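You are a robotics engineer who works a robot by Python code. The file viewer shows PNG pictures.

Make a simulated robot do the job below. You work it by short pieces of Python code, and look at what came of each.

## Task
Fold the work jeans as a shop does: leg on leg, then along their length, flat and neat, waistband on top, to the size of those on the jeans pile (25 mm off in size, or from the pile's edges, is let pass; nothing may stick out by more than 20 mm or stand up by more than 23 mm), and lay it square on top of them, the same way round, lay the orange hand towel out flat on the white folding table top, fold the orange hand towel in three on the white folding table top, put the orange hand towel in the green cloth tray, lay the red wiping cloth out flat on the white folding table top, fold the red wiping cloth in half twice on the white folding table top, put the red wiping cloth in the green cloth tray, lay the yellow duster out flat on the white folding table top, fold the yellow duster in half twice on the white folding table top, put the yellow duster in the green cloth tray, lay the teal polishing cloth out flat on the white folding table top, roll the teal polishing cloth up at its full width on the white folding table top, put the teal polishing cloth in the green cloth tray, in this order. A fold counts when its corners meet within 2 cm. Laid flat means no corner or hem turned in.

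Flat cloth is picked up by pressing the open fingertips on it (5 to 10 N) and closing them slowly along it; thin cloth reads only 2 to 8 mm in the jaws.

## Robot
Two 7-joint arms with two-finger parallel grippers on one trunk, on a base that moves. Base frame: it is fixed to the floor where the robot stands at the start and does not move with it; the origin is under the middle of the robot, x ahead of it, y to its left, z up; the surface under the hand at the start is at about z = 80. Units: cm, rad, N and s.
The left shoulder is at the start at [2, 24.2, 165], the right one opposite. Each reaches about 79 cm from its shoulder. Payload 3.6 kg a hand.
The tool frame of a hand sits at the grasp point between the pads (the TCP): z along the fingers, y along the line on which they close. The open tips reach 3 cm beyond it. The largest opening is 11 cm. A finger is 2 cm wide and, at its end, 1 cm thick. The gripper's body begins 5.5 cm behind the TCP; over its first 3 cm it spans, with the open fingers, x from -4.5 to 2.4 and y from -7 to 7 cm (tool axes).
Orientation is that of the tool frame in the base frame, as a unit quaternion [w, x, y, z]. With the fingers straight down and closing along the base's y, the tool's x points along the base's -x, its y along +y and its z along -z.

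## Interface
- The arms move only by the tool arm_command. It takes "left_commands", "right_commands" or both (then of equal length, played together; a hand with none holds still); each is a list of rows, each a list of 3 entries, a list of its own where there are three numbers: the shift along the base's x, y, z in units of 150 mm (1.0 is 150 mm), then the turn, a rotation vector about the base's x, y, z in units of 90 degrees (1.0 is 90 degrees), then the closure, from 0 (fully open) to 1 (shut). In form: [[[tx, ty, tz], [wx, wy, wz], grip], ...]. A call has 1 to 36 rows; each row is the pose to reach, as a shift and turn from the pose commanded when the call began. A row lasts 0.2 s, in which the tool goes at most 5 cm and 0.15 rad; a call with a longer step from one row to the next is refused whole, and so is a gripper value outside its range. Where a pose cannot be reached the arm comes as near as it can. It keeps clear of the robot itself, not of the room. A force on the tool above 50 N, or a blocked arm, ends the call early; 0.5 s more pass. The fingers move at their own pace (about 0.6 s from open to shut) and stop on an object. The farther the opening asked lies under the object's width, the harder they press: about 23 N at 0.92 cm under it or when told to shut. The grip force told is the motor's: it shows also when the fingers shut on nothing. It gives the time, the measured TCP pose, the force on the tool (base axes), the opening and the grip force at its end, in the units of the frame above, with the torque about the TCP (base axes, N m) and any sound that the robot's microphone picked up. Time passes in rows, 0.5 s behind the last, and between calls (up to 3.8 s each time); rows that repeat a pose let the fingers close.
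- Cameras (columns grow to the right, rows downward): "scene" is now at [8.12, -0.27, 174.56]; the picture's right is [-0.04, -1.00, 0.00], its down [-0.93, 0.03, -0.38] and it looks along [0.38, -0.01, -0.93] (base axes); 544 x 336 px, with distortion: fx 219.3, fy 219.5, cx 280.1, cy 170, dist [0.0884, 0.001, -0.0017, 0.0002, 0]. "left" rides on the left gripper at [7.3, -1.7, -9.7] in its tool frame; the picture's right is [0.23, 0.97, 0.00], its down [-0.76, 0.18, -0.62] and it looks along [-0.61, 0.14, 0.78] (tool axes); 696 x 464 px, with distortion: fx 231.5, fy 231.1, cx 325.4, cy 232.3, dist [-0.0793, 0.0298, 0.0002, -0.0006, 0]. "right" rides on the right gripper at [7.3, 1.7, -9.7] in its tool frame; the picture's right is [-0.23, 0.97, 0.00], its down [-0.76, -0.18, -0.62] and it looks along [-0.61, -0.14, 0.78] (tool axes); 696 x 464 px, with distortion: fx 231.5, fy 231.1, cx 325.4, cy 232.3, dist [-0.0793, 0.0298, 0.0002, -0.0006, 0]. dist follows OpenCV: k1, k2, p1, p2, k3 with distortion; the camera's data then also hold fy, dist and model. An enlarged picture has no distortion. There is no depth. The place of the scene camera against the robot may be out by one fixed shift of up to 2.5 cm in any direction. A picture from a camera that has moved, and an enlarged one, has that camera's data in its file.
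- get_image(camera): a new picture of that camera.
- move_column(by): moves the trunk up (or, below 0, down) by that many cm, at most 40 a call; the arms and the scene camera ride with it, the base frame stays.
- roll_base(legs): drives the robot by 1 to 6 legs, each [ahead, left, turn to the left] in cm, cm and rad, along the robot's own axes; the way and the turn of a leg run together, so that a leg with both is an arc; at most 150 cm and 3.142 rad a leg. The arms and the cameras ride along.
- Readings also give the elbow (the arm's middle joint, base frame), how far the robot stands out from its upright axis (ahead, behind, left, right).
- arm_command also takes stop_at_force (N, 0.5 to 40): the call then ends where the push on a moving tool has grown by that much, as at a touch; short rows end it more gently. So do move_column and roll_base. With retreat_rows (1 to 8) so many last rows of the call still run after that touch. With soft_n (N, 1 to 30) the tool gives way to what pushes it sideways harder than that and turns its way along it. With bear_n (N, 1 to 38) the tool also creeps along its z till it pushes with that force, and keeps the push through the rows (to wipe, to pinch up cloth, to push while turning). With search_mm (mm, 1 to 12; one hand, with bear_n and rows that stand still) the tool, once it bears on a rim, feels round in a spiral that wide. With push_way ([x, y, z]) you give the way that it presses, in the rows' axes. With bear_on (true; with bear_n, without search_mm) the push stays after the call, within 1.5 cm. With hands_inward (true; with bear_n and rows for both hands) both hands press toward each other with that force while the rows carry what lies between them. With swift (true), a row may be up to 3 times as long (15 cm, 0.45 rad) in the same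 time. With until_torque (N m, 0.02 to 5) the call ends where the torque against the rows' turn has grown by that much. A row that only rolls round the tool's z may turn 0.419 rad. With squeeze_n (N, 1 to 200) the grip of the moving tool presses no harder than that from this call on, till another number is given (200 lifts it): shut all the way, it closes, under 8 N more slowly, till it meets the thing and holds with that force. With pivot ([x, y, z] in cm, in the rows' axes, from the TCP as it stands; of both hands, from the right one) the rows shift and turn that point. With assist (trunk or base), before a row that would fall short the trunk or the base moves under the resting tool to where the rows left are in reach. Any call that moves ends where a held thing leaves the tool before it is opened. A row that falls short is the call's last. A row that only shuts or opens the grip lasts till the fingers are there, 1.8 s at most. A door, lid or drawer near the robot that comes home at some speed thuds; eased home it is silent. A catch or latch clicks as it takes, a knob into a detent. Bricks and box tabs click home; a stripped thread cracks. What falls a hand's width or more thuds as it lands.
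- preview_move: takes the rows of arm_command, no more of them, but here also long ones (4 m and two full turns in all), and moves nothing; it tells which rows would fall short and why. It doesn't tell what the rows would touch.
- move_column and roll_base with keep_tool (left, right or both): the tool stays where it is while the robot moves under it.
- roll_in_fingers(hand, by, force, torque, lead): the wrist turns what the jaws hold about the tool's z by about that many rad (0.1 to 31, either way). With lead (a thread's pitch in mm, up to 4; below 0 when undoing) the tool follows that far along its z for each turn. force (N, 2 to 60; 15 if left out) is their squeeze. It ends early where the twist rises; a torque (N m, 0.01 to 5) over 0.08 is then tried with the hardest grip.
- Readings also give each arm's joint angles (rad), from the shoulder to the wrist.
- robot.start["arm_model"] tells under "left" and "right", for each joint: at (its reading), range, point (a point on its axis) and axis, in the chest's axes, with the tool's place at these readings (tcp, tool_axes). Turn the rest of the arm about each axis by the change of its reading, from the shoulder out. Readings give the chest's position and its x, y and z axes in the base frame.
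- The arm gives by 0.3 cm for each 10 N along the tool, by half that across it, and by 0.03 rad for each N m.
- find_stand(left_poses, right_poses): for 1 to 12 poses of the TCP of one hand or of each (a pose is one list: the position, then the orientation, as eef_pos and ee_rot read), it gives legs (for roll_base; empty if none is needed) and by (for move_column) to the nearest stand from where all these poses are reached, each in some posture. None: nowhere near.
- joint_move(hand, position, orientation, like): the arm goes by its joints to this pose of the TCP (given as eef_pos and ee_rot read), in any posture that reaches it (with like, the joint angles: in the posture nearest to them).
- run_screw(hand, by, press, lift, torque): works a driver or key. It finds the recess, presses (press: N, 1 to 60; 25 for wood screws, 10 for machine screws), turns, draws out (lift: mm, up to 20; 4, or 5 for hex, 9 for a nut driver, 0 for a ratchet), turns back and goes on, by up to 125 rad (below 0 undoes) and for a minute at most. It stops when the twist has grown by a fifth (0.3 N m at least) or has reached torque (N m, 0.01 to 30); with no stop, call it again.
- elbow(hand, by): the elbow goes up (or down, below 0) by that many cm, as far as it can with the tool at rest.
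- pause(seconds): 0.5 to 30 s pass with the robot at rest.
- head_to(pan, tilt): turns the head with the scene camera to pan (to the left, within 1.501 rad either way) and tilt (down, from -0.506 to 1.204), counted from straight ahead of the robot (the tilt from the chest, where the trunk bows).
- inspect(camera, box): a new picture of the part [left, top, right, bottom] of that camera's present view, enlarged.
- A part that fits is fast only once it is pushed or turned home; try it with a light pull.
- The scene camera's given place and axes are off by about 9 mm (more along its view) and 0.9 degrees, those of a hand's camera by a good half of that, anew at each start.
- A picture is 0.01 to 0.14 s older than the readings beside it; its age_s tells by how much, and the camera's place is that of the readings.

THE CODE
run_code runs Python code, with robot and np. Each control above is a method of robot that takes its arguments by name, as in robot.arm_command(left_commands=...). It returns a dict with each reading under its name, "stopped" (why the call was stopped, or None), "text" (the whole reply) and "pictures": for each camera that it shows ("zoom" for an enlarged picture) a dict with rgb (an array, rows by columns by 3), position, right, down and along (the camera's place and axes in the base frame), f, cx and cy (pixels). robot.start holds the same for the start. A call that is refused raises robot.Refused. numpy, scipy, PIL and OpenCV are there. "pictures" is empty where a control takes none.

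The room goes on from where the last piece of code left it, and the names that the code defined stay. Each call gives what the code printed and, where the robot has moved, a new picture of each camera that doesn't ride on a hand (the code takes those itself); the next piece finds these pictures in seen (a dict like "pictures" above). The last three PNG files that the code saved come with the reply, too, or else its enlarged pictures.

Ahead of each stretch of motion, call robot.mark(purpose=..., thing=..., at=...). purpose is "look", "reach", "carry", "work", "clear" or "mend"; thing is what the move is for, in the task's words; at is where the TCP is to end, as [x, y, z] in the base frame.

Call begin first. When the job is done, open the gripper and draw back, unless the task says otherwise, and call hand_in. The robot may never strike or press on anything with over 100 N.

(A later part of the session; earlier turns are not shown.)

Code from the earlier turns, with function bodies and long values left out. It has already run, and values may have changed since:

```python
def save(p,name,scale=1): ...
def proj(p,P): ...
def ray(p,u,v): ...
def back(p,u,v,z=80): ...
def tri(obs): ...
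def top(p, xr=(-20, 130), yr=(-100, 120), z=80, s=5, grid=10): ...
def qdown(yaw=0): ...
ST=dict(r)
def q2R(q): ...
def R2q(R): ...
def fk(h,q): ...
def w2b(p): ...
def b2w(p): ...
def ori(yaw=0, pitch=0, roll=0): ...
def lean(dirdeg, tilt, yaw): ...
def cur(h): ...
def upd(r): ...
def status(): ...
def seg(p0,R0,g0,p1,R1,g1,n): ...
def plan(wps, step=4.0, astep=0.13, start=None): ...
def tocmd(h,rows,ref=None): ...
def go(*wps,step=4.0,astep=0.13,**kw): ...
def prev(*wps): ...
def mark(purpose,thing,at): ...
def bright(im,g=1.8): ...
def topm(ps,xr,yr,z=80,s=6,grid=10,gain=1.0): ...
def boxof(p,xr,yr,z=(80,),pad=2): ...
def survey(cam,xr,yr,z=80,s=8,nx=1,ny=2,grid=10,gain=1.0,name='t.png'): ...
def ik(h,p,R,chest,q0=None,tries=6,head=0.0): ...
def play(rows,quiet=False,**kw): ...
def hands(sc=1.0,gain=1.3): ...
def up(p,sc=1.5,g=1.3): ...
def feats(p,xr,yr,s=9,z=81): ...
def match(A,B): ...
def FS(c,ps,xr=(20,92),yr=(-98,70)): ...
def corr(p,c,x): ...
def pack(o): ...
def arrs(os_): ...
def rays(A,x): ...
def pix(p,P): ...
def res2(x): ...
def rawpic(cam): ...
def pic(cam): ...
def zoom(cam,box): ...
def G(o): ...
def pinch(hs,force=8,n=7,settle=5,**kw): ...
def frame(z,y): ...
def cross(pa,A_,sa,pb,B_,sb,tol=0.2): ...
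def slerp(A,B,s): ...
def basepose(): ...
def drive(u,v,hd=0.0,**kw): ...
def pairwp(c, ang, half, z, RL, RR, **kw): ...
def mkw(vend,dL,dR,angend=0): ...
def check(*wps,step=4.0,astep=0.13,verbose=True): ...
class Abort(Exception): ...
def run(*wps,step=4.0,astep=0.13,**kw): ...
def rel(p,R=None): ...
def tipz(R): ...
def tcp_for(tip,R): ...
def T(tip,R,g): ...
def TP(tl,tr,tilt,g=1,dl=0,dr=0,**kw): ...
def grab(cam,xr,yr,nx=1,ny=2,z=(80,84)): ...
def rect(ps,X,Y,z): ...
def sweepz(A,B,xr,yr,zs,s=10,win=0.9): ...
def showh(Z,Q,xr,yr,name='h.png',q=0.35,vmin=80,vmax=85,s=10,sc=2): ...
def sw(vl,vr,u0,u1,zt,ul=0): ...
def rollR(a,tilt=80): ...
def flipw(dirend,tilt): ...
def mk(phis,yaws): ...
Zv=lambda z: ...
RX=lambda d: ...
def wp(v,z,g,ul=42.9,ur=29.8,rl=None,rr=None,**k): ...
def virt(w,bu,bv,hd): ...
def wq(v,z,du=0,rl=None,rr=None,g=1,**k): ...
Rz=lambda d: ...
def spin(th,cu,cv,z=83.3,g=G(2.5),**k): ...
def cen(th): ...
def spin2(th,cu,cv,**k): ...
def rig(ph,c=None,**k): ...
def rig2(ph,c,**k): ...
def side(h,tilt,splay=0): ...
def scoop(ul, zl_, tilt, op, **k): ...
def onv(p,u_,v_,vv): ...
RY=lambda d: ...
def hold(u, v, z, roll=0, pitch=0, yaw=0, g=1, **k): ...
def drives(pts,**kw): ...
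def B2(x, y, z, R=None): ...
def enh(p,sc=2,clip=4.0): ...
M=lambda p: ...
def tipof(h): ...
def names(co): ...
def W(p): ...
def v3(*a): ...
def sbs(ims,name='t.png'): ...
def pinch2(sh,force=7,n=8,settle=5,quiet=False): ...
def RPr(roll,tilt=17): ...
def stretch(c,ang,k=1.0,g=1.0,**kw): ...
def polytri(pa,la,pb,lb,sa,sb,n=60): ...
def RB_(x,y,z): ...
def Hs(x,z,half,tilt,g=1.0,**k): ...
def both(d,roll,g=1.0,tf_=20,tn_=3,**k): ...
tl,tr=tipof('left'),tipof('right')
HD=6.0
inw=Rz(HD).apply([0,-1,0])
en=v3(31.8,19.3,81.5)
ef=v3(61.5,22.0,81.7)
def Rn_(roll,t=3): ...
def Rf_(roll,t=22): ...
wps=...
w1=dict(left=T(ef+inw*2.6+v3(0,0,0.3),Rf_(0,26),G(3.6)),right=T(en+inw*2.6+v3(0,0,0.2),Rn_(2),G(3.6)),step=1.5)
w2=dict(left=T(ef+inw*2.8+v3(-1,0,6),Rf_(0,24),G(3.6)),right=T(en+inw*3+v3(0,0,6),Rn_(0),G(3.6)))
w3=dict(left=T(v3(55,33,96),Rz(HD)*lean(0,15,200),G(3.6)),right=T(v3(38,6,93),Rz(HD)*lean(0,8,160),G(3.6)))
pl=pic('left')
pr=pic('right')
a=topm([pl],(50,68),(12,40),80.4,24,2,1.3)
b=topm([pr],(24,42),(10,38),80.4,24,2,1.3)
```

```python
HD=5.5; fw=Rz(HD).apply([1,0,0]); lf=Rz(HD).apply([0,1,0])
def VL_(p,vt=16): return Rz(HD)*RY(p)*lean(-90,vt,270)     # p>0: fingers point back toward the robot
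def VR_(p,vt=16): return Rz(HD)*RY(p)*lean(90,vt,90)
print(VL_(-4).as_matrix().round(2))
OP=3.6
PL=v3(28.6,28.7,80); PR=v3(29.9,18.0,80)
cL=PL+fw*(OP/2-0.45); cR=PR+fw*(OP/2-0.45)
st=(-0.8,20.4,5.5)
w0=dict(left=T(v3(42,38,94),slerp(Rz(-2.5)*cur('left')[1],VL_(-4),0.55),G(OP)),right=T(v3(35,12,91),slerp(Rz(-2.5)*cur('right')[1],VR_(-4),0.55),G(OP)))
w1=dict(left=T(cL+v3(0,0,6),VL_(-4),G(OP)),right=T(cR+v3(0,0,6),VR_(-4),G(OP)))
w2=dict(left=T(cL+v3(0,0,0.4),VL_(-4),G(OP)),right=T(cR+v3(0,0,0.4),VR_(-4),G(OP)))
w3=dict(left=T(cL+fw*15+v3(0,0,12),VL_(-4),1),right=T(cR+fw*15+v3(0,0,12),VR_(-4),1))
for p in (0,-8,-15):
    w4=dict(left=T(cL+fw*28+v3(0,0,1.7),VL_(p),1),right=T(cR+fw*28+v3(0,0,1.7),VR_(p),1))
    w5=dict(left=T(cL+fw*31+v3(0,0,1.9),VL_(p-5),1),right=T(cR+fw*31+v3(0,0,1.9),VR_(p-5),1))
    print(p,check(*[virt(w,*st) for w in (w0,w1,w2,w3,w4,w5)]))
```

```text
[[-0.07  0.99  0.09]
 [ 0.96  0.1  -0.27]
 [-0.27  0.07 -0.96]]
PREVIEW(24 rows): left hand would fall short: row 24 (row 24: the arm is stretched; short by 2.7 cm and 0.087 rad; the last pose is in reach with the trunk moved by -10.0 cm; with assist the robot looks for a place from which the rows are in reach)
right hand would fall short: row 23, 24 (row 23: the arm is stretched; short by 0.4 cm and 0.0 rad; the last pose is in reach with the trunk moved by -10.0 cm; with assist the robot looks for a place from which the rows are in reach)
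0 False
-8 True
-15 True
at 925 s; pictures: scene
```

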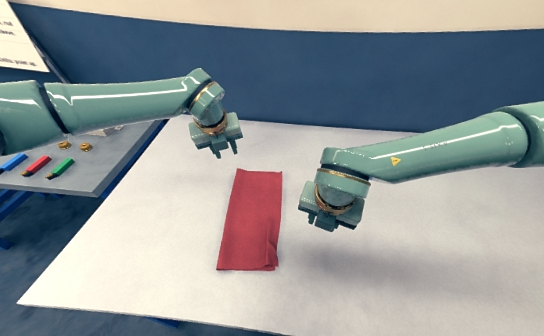

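```python
mark('reach','red wiping cloth',cR+v3(0,0,3))
drive(*st)
run(w0,w1)
pl=pic('left'); pr=pic('right')
a=topm([pl],(24,40),(12,36),80.4,28,2,1.3); b=topm([pr],(24,40),(12,36),80.4,28,2,1.3); sbs([a,b])
```

```text
left p [55.  41.6 99. ] z [ 0.26  0.02 -0.96] y [ 0.38 -0.92  0.09] F [ 0.3 -0.3  0.5] open 3.57 gf 0.1 q [ 1.53  0.52 -1.68  1.45 -2.3   1.46  0.89] elb [ 29.  61. 123.]
right p [37.1 15.3 96.2] z [ 0.14  0.01 -0.99] y [-0.28 -0.96 -0.05] F [-0.7  0.3  0.3] open 3.55 gf 0.1 q [ 1.56  0.48 -1.87  2.09 -2.43  1.59  1.6 ] elb [ 37. -12. 123.]
base [-0.7 20.1] 0.092 chest [  2.5  20.5 126.7] stands [63.2, 32.1, 44.0, 43.1] t 926.2 stopped None
  > stops so far: 1
left p [29.8 29.6 88.9] z [ 0.09 -0.27 -0.96] y [0.99 0.1  0.07] F [-0.8  0.2 -0.6] open 3.57 gf 0.1 q [ 0.93  0.63 -1.51  2.15 -2.76  1.54  2.62] elb [ 21.  63. 109.]
right p [31.1 17.5 88.8] z [ 0.04  0.28 -0.96] y [-0.99 -0.09 -0.07] F [ 0.3 -0.  -0.3] open 3.55 gf 0.1 q [ 1.02  0.61 -1.61  2.13 -2.7   1.46  2.7 ] elb [ 30. -17. 110.]
base [-0.7 20.1] 0.092 chest [  2.6  20.7 126.8] stands [36.6, 32.1, 46.3, 45.7] t 929.0 stopped None
at 929 s; pictures: scene, t.png
```

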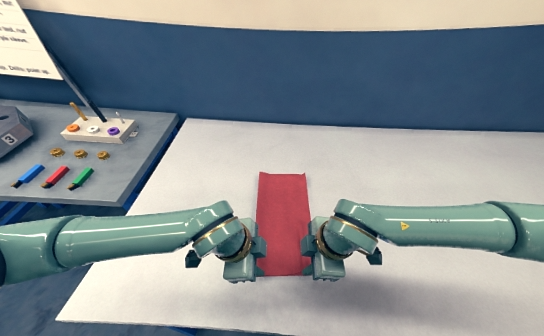

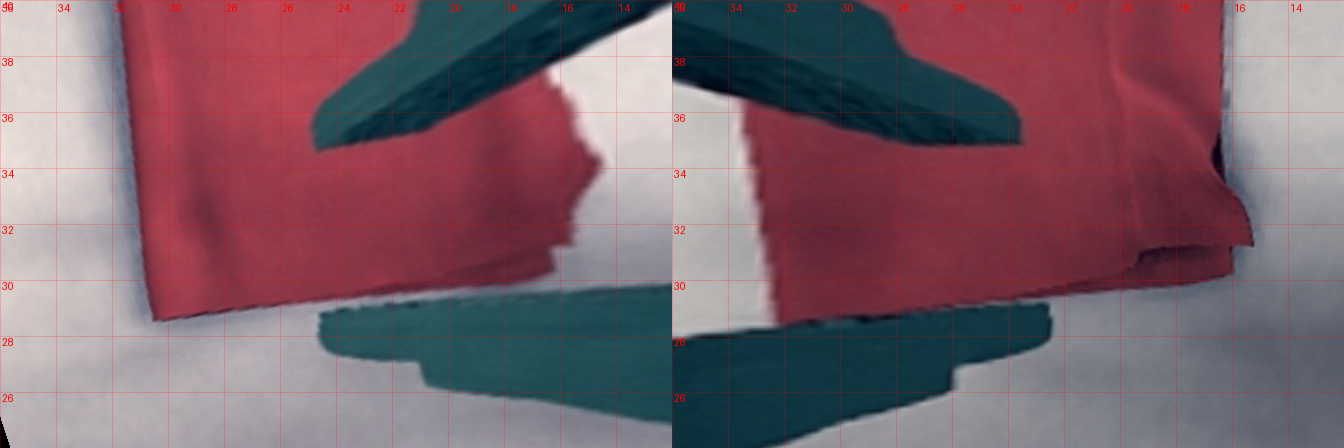

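```python
cL=v3(28.75,28.7,81.3)+fw*(3.8/2-0.45); cR=v3(29.9,17.9,81.3)+fw*(3.8/2-0.45)
run(dict(left=T(cL,VL_(-4),G(3.8)),right=T(cR,VR_(-4),G(3.8))),step=2)
pinch2({'left':fw*1.55,'right':fw*1.55},force=7)
tl,tr=tipof('left'),tipof('right'); print(tl,tr)
def two(d,p,g=1.0,vt=16,**k): return dict(left=T(tl+d,VL_(p,vt),g),right=T(tr+d,VR_(p,vt),g),**k)
if min(ST['left_opening'],ST['right_opening'])>0.1:
    mark('work','red wiping cloth',(58,21,85))
    run(two(fw*1.0+v3(0,0,1.6),-4,n=2),two(fw*4+v3(0,0,4.5),-4),step=2)
zl=zoom('left',[220,90,430,280]); zr=zoom('right',[220,90,430,280])
sbs([enh(zl,1,2),enh(zr,1,2)])
ps=pic('scene'); zs=zoom('scene',boxof(ps,(30,42),(13,33),(80,86))); enh(zs,2.2,2).save('a.png')
```

```text
> stops so far: 1
left p [29.9 29.7 84.1] z [ 0.09 -0.27 -0.96] y [0.99 0.09 0.07] F [ 0.5  0.4 -0.4] open 3.83 gf 0.1 q [ 0.84  0.61 -1.52  2.02 -2.8   1.42  2.59] elb [ 19.  62. 107.]
right p [31.3 17.1 84.1] z [ 0.04  0.28 -0.96] y [-0.99 -0.1  -0.07] F [-0.7 -0.4 -0.4] open 3.79 gf 0.1 q [ 0.93  0.6  -1.62  2.02 -2.75  1.36  2.67] elb [ 29. -16. 108.]
base [-0.7 20.1] 0.092 chest [  2.6  20.7 126.8] stands [36.6, 32.1, 45.7, 45.4] t 930.7 stopped None
  > stops so far: 1
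left p [31.5 29.5 83.4] z [ 0.09 -0.28 -0.96] y [0.99 0.09 0.07] F [-2.1 -1.8  8.5] open 0.69 gf 7.0 q [ 0.83  0.58 -1.5   1.95 -2.75  1.39  2.54] elb [ 20.  62. 106.]
right p [32.7 17.8 83.4] z [ 0.04  0.28 -0.96] y [-0.99 -0.1  -0.07] F [-1.8  0.6  6. ] open 0.25 gf 23.0 q [ 0.93  0.57 -1.6   1.94 -2.71  1.34  2.62] elb [ 29. -16. 108.]
base [-0.7 20.1] 0.092 chest [  2.5  20.6 126.6] stands [38.2, 32.1, 45.1, 44.5] t 934.1 stopped None
[31.73524261 28.70644271 80.51914552] [32.81870931 18.60679108 80.4689424 ]
  > stops so far: 1
left p [35.5 29.9 87.6] z [ 0.09 -0.26 -0.96] y [0.99 0.1  0.07] F [ 0.3 -0.9 -0.2] open 0.3 gf 23.0 q [ 0.95  0.57 -1.44  1.93 -2.65  1.49  2.48] elb [ 22.  61. 109.]
right p [36.8 18.  87.5] z [ 0.04  0.28 -0.96] y [-0.99 -0.09 -0.07] F [-0.5  0.5  0. ] open 0.24 gf 23.4 q [ 1.03  0.57 -1.53  1.92 -2.58  1.4   2.54] elb [ 31. -15. 110.]
base [-0.7 20.1] 0.092 chest [  2.5  20.7 126.7] stands [42.2, 32.1, 44.8, 44.6] t 935.5 stopped None
at 936 s; pictures: scene, t.png, a.png
```

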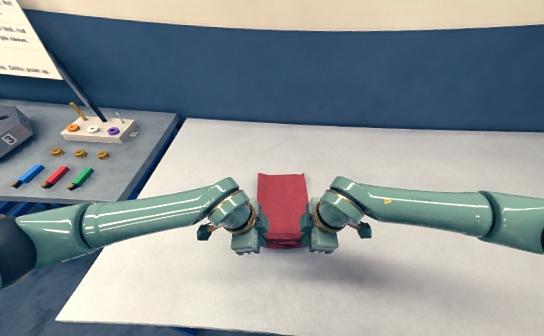

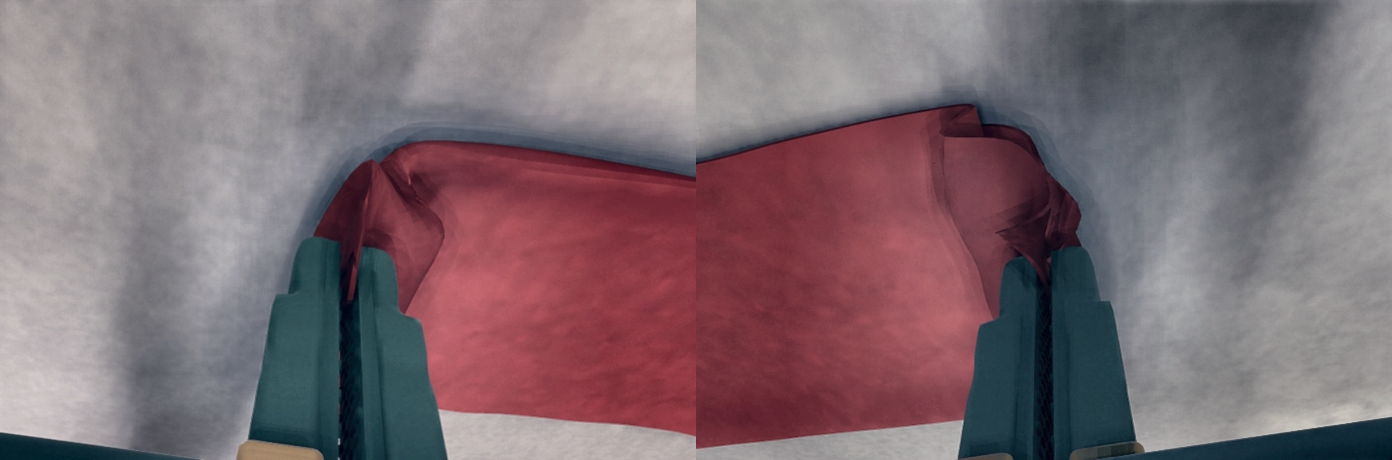

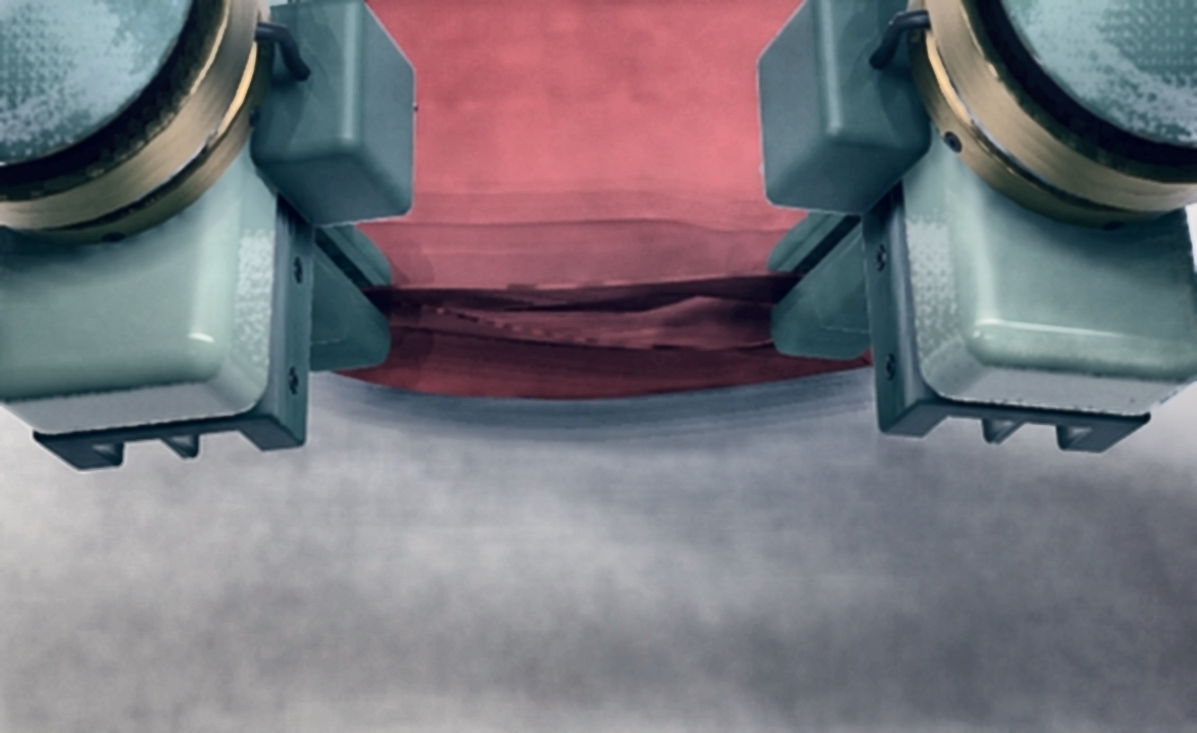

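```python
zr=zoom('right',[270,115,365,225]); enh(zr,2,3).save('a.png')
zl=zoom('left',[285,125,375,225]); enh(zl,2,3).save('b.png')
```

```text
at 936 s; pictures: a.png, b.png
```

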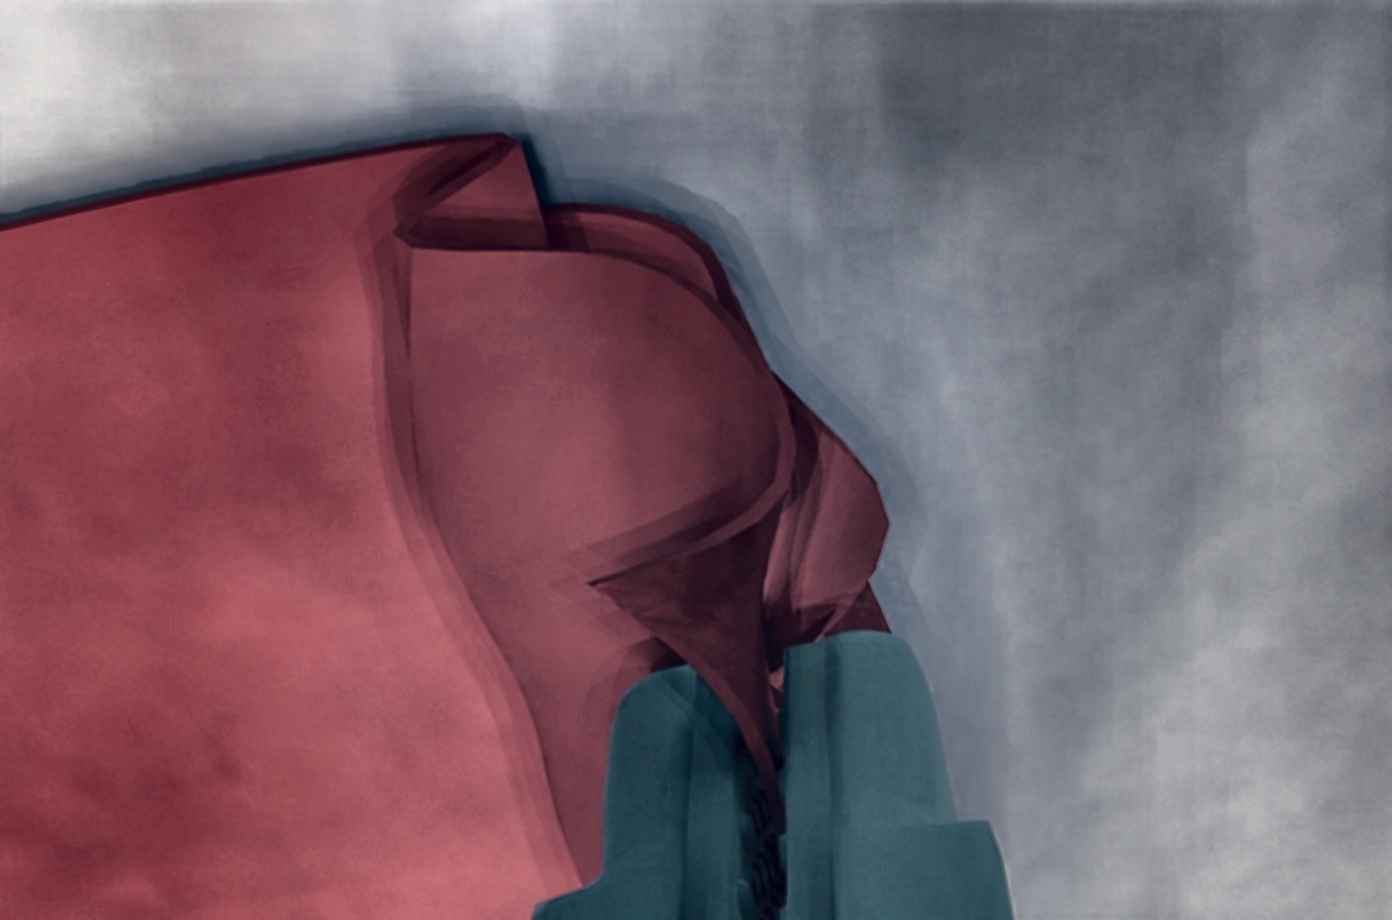

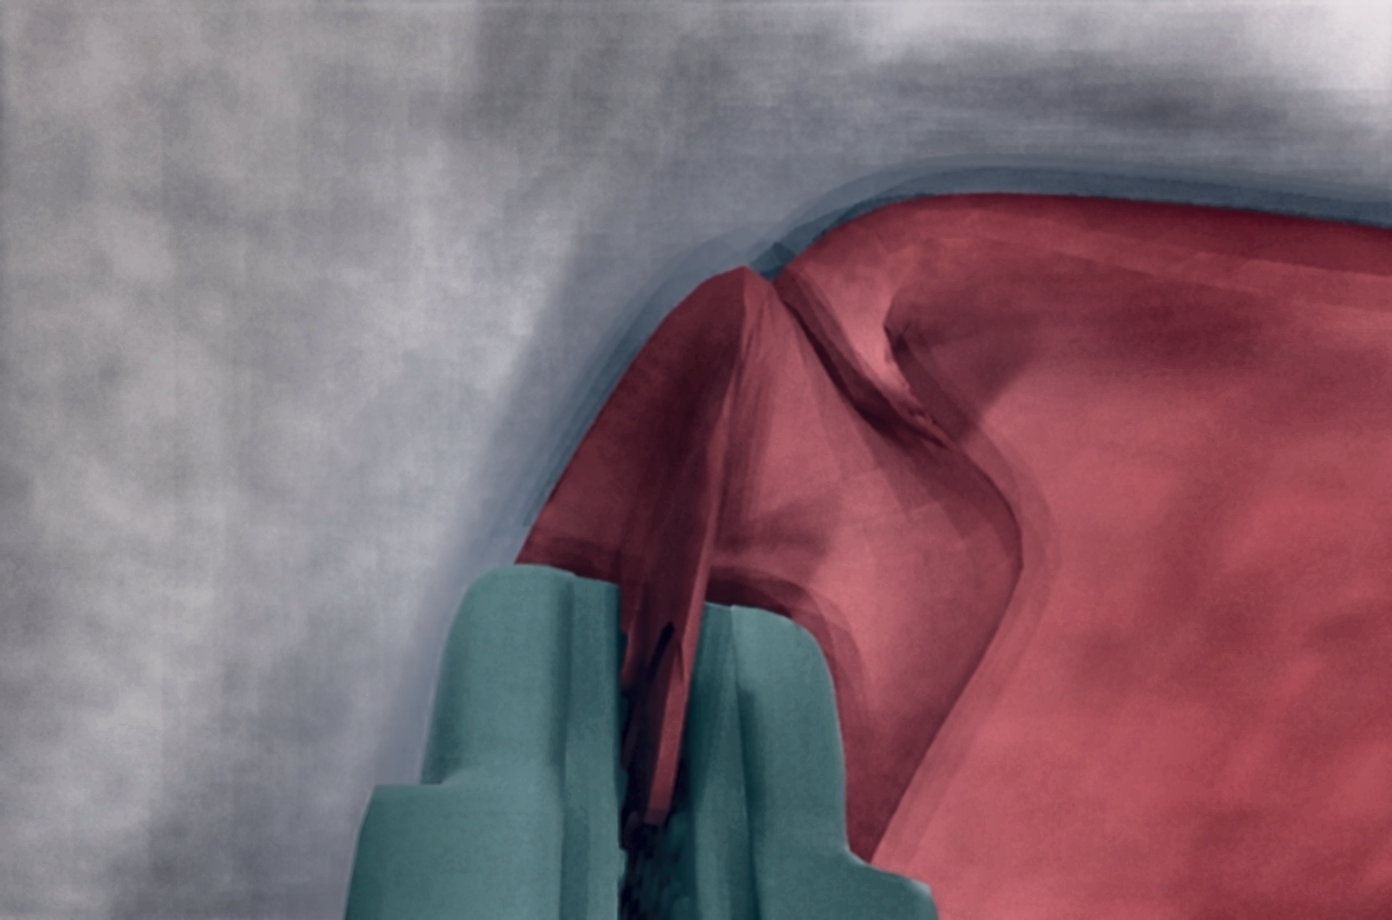

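```python
run(two(fw*8+v3(0,0,9.5),-4),two(fw*14.5+v3(0,0,12.8),-4),step=2.5)
zl=zoom('left',[220,60,460,280]); zr=zoom('right',[190,60,430,280])
sbs([enh(zl,1,2),enh(zr,1,2)])
ps=pic('scene'); zs=zoom('scene',boxof(ps,(42,52),(13,35),(80,96))); enh(zs,2.2,2).save('a.png')
```

```text
> stops so far: 1
left p [45.6 30.8 96.2] z [ 0.1  -0.27 -0.96] y [0.99 0.1  0.08] F [ 0.4 -0.3 -0.3] open 0.3 gf 23.0 q [ 1.18  0.49 -1.33  1.69 -2.41  1.6   2.22] elb [ 27.  59. 114.]
right p [47.2 19.2 96.5] z [ 0.04  0.29 -0.96] y [-0.99 -0.09 -0.07] F [0.1 0.2 0. ] open 0.24 gf 23.0 q [ 1.26  0.49 -1.43  1.66 -2.3   1.51  2.26] elb [ 35. -13. 116.]
base [-0.7 20.1] 0.092 chest [  2.5  20.7 126.7] stands [52.8, 32.1, 43.2, 42.9] t 937.2 stopped None
at 938 s; pictures: scene, t.png, a.png
```

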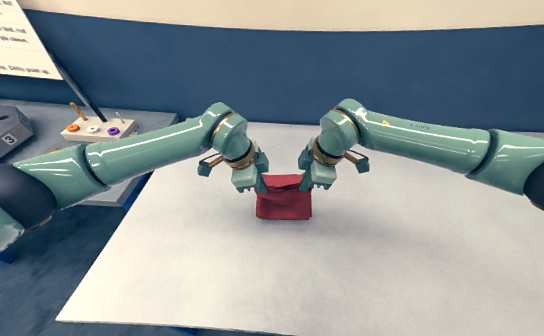

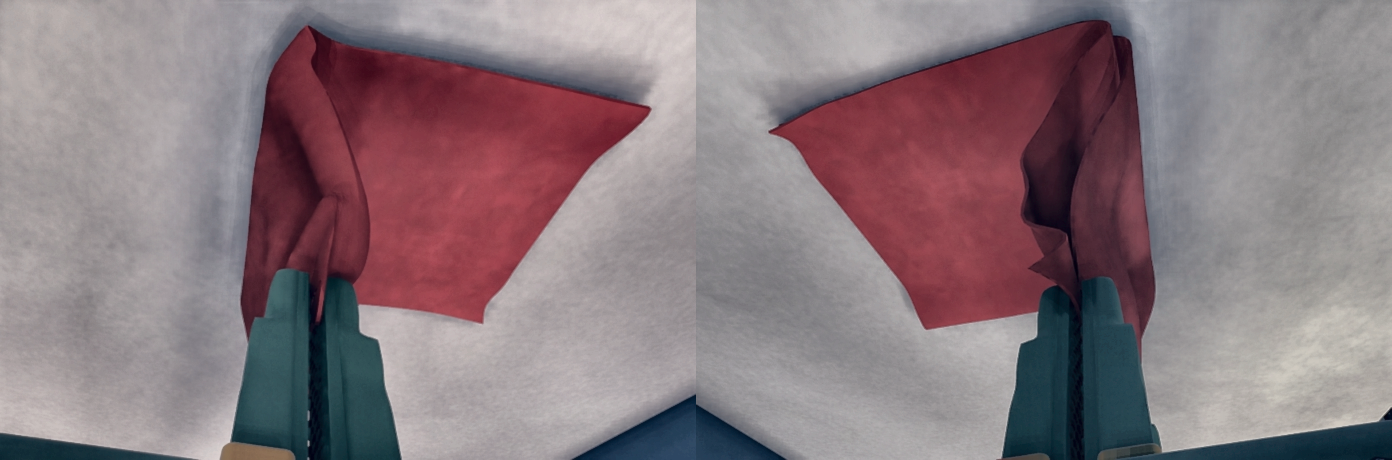

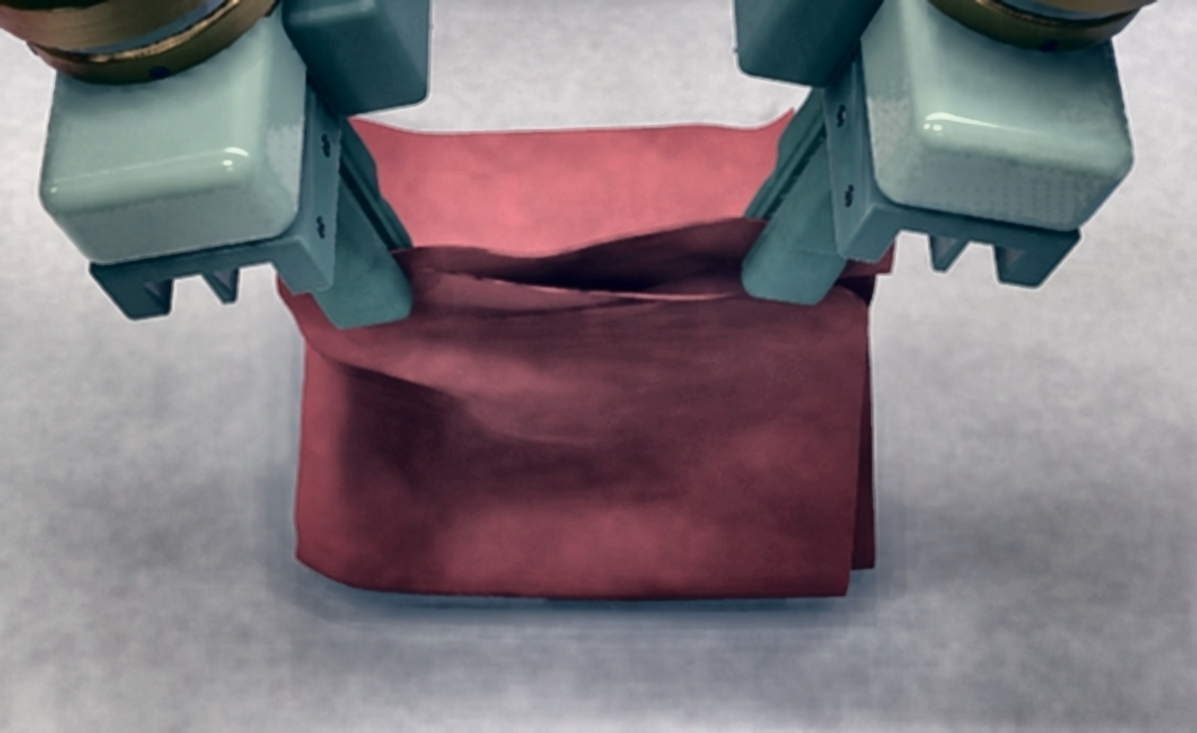

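```python
Fa,r1=tri([(zl,650,108),(zr,231,328)]); Ff,r2=tri([(zl,483,322),(zr,74,131)]); print(Fa,r1,Ff,r2)
l,r=tipof('left'),tipof('right')
# bottom far corners: fold side (62.1,34.4), free side (63.3,18.6)
eL=v3(62.3,32.3,81.7)-fw*2.2; eR=v3(63.1,20.9,81.7)-fw*2.2
print(l,r,eL,eR,np.linalg.norm(eL-eR),np.linalg.norm(l-r))
```

```text
[61.27675043 34.78416248 81.51100516] [np.float64(0.058502061653289375), np.float64(0.058502061653286946)] [63.16283222 18.87675958 81.26341022] [np.float64(0.08398573295678108), np.float64(0.0839857329567641)]
[45.93907636 29.96628875 93.33650937] [47.33616723 20.02397524 93.61736621] [60.11012836 32.08913934 81.7       ] [60.91012836 20.68913934 81.7       ] 11.428035701729321 10.043920617715546
at 938 s; pictures: none, as the robot has not moved
```

```python
eL=v3(59.9,31.7,81.9); eR=v3(61.0,21.6,81.9)
def mix(t,dz,p): return dict(left=T(l+(eL-l)*t+v3(0,0,dz),VL_(p),1.0),right=T(r+(eR-r)*t+v3(0,0,dz),VR_(p),1.0))
for pe in (-6,-9,-12,-15):
    wps=[mix(0.4,1.6,-4),mix(0.78,1.0,pe),mix(1,0,pe)]
    if check(*wps): break
print(pe); run(*wps,step=2)
pl=pic('left'); pr=pic('right')
a=topm([pl],(44,68),(14,40),80.8,25,2,1.3); b=topm([pr],(44,68),(12,38),80.8,25,2,1.3); sbs([a,b])
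zl=zoom('left',[240,110,410,260]); zr=zoom('right',[240,110,410,260]); sbs([enh(zl,1,2),enh(zr,1,2)],'a.png')
```

```text
PREVIEW(6 rows): right hand would fall short: row 6 (row 6: the arm is stretched; short by 0.3 cm and 0.0 rad; the last pose is in reach with the trunk moved by -10.0 cm; with assist the robot looks for a place from which the rows are in reach)
-9
  > stops so far: 1
left p [59.6 32.6 84.7] z [ 0.17 -0.27 -0.95] y [0.98 0.09 0.15] F [ 0.2 -0.3  1.2] open 0.3 gf 23.4 q [ 1.15  0.01 -1.23  0.49 -2.21  1.2   1.59] elb [ 30.  45. 112.]
right p [60.7 20.7 84.7] z [ 0.13  0.29 -0.95] y [-0.98 -0.1  -0.17] F [0.6 0.3 3.5] open 0.25 gf 22.9 q [ 1.18 -0.   -1.34  0.48 -2.11  1.16  1.63] elb [ 35.   2. 113.]
base [-0.7 20.1] 0.092 chest [  2.5  20.7 126.8] stands [65.8, 32.1, 30.3, 30.0] t 940.6 stopped None
at 941 s; pictures: scene, t.png, a.png
```

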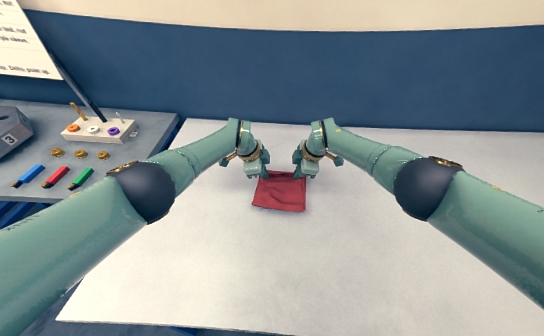

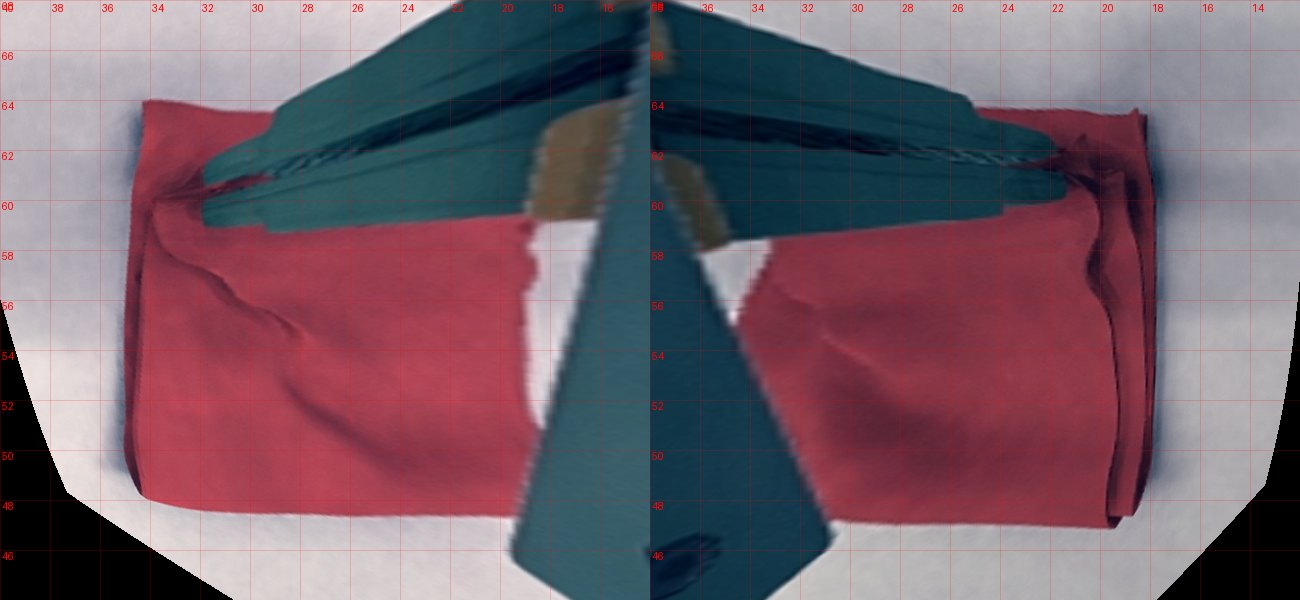

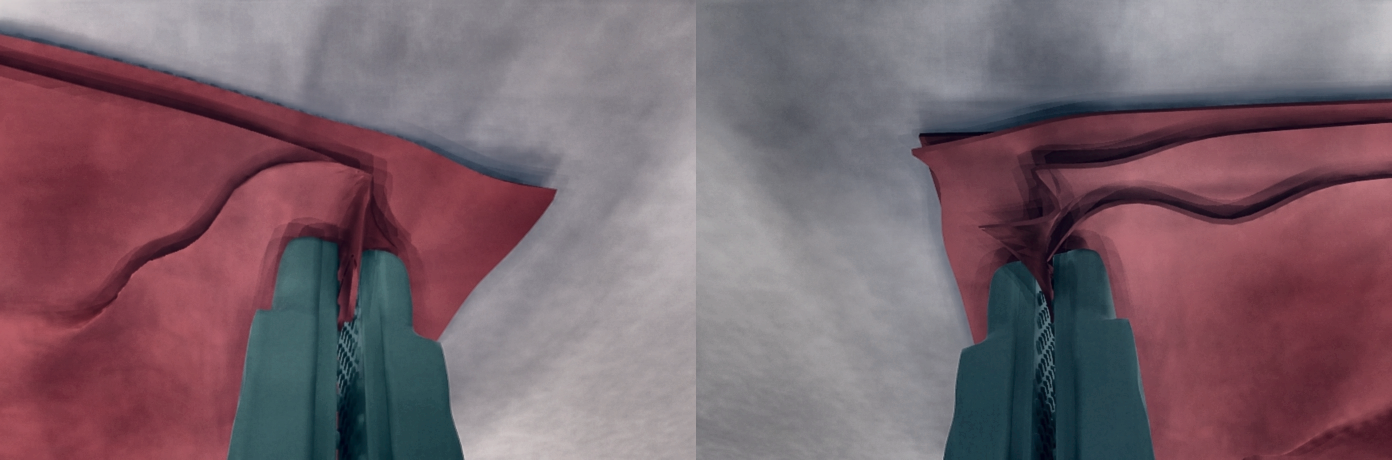

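```python
def at(pl_,pr_,p,g=1.0,**k): return dict(left=T(v3(*pl_),VL_(p),g),right=T(v3(*pr_),VR_(p),g),**k)
wps=[at((60.6,31.5,82.9),(61.3,21.3,82.9),-12),at((61.5,31.3,82.3),(61.7,21.1,82.3),-13)]
run(*wps,step=1)
mark('clear','red wiping cloth',(60,14,95))
run(at((62.2,31.3,82.4),(62.4,21.1,82.4),-15,G(3.2),n=4))
pl=pic('left'); pr=pic('right')
a=topm([pl],(44,68),(14,40),80.8,25,2,1.3); b=topm([pr],(44,68),(12,38),80.8,25,2,1.3); sbs([a,b])
zl=zoom('left',[240,110,410,260]); zr=zoom('right',[240,110,410,260]); sbs([enh(zl,1,2),enh(zr,1,2)],'a.png')
```

```text
> stops so far: 1
left p [60.5 32.1 84.8] z [ 0.25 -0.25 -0.94] y [0.97 0.09 0.23] F [ 0.2 -0.2 -0.2] open 0.3 gf 22.4 q [ 1.14  0.02 -1.24  0.55 -2.26  1.13  1.68] elb [ 30.  45. 112.]
right p [61.  20.2 85. ] z [ 0.18  0.29 -0.94] y [-0.97 -0.09 -0.22] F [-0.8  0.2  0.1] open 0.24 gf 23.1 q [ 1.16  0.08 -1.36  0.65 -2.17  1.12  1.75] elb [ 35.  -0. 112.]
base [-0.7 20.1] 0.092 chest [  2.6  20.7 126.8] stands [66.4, 32.1, 30.4, 31.0] t 941.9 stopped None
  > stops so far: 1
left p [61.5 32.  85.4] z [ 0.27 -0.25 -0.93] y [0.96 0.09 0.26] F [0.2 0.3 0. ] open 3.25 gf 0.1 q [ 1.15  0.01 -1.23  0.52 -2.25  1.1   1.67] elb [ 30.  45. 112.]
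right p [61.6 20.3 85.2] z [ 0.22  0.29 -0.93] y [-0.96 -0.09 -0.25] F [-0.5 -0.9 -0.2] open 3.22 gf 0.1 q [ 1.16  0.08 -1.35  0.64 -2.18  1.08  1.76] elb [ 35.  -0. 112.]
base [-0.7 20.1] 0.092 chest [  2.6  20.7 126.8] stands [67.1, 32.1, 30.3, 31.0] t 943.0 stopped None
at 943 s; pictures: scene, t.png, a.png
```

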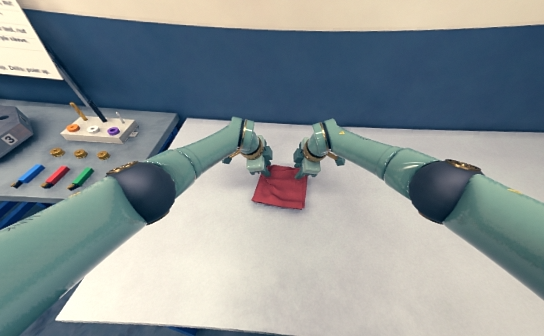

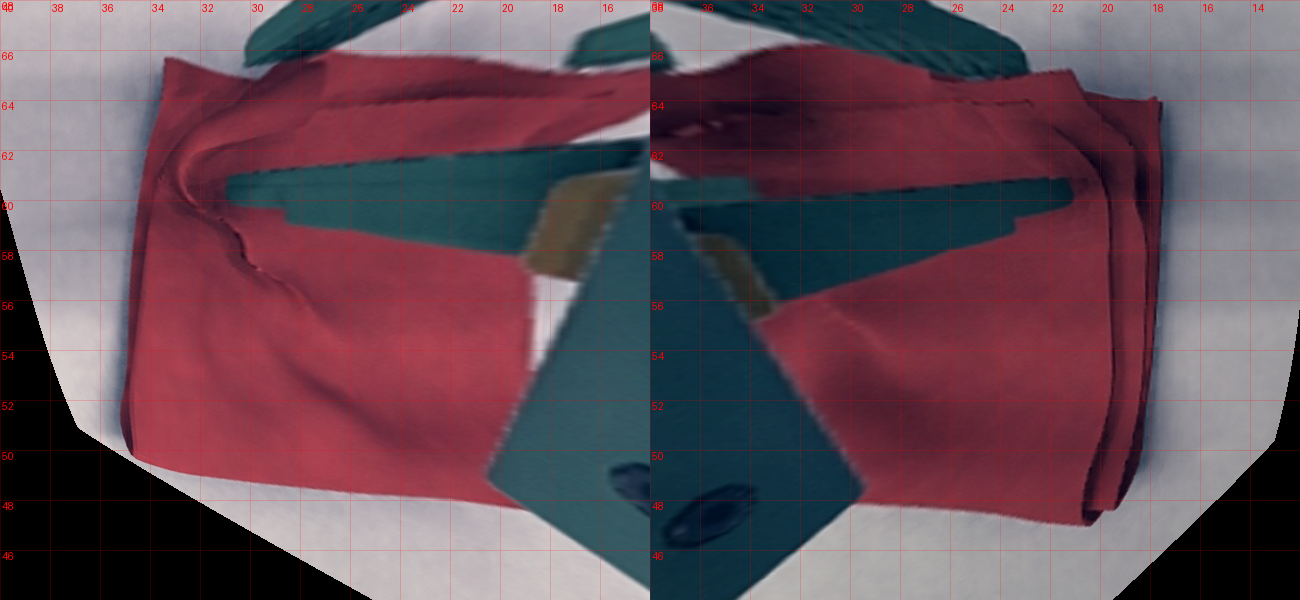

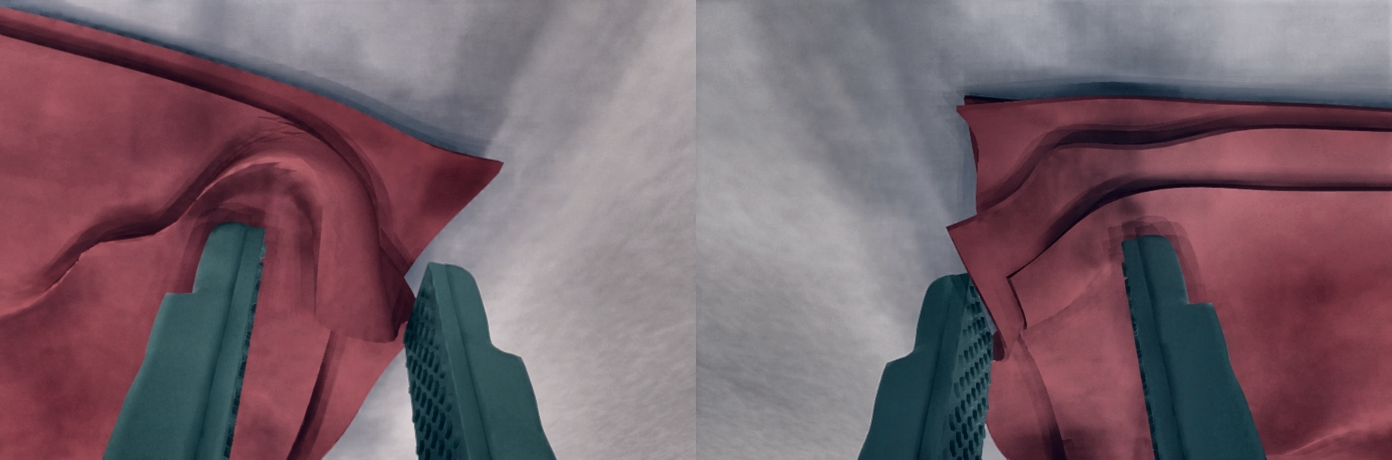

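```python
mark('work','red wiping cloth',(63,21,85))
wps=[at((64.4,31.0,82.7),(64.2,20.7,82.7),-21,G(3.2)),at((65.6,31.0,82.3),(65.0,20.4,82.3),-23,G(3.2))]
run(*wps,step=1)
go(dict(left=(),right=(),n=6),bear_n=5)
l,r=tipof('left'),tipof('right'); print(l,r)
mark('clear','red wiping cloth',(56,10,96))
run(at(l+v3(-0.5,0,3.5),r+v3(-0.5,0,3.5),-23,G(3.2)),dict(left=T(v3(54,40,94),Rz(HD)*lean(-30,25,220),G(3.5)),right=T(v3(56,10,94),Rz(HD)*lean(30,25,140),G(3.5))))
pl=pic('left'); pr=pic('right')
zl=zoom('left',boxof(pl,(46,68),(16,37),(80,83))); zr=zoom('right',boxof(pr,(46,68),(16,37),(80,83)))
enh(zl,1.7,2.5).save('a.png'); enh(zr,1.7,2.5).save('b.png')
survey('scene',(42,72),(12,40),z=80.8,s=28,nx=1,ny=1,grid=2,gain=1.2)
```

```text
> left hand out of reach, approached as far as the arm can: row 4 (row 4: the arm is stretched; short by 0.3 cm and 0.0 rad) | stops so far: 1
left p [64.2 31.8 85. ] z [ 0.39 -0.24 -0.89] y [0.92 0.09 0.38] F [-1.5  0.7  0.4] open 3.25 gf 0.0 q [ 1.18 -0.14 -1.13  0.2  -2.19  0.88  1.52] elb [ 30.  40. 114.]
right p [64.  19.3 84.8] z [ 0.35  0.32 -0.88] y [-0.91 -0.09 -0.4 ] F [-0.2  0.4 -0.2] open 3.22 gf 0.0 q [ 1.13  0.11 -1.33  0.66 -2.23  0.91  1.81] elb [ 34.  -1. 111.]
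base [-0.7 20.1] 0.092 chest [  2.7  20.8 126.6] stands [69.1, 32.1, 30.2, 32.0] t 944.4 stopped None
Traceback (most recent call last):
  File "code302", line 3, in <module>
    run(*wps,step=1)
    ~~~^^^^^^^^^^^^^
  File "code52", line 15, in run
    if 'out of reach' in r['text']: raise Abort('short')
                                    ^^^^^^^^^^^^^^^^^^^^
Abort: short
at 944 s; pictures: scene
```

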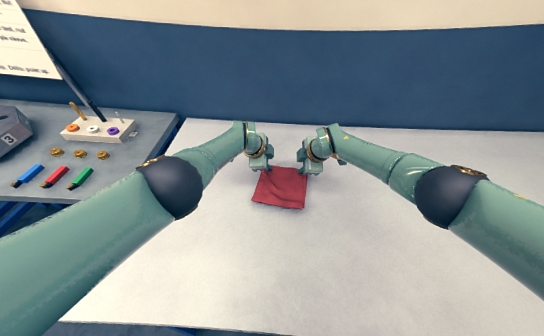

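```python
l,r=tipof('left'),tipof('right'); print(l,r)
mark('clear','red wiping cloth',(56,10,96))
run(at(l+v3(-0.8,0.3,3.5),r+v3(-0.5,0,3.5),-24,G(3.2)),dict(left=T(v3(54,40,93),Rz(HD)*lean(-30,25,220),G(3.5)),right=T(v3(56,10,93),Rz(HD)*lean(30,25,140),G(3.5))))
pl=pic('left'); pr=pic('right')
zl=zoom('left',boxof(pl,(46,68),(16,37),(80,83))); zr=zoom('right',boxof(pr,(46,68),(16,37),(80,83)))
enh(zl,1.7,2.5).save('a.png'); enh(zr,1.7,2.5).save('b.png')
survey('scene',(42,72),(12,40),z=80.8,s=28,nx=1,ny=1,grid=2,gain=1.2)
```

```text
[65.38697058 31.08794557 82.37004723] [65.07392612 20.25196588 82.11854624]
  > stops so far: 1
left p [52.7 40.5 95.9] z [ 0.39 -0.18 -0.91] y [ 0.63 -0.67  0.4 ] F [-0.6  0.4 -0.3] open 3.43 gf 0.0 q [ 1.33  0.67 -1.54  1.64 -2.4   1.21  1.43] elb [ 25.  64. 118.]
right p [54.9  9.6 95.9] z [ 0.34  0.24 -0.91] y [-0.5  -0.77 -0.39] F [-0.8 -0.3 -1. ] open 3.45 gf 0.1 q [ 1.37  0.7  -1.6   1.68 -2.37  1.18  1.47] elb [ 33. -19. 120.]
base [-0.7 20.1] 0.092 chest [  2.5  20.7 126.8] stands [58.2, 32.1, 47.8, 48.7] t 946.9 stopped None
at 947 s; pictures: scene, a.png, b.png, t.png
```

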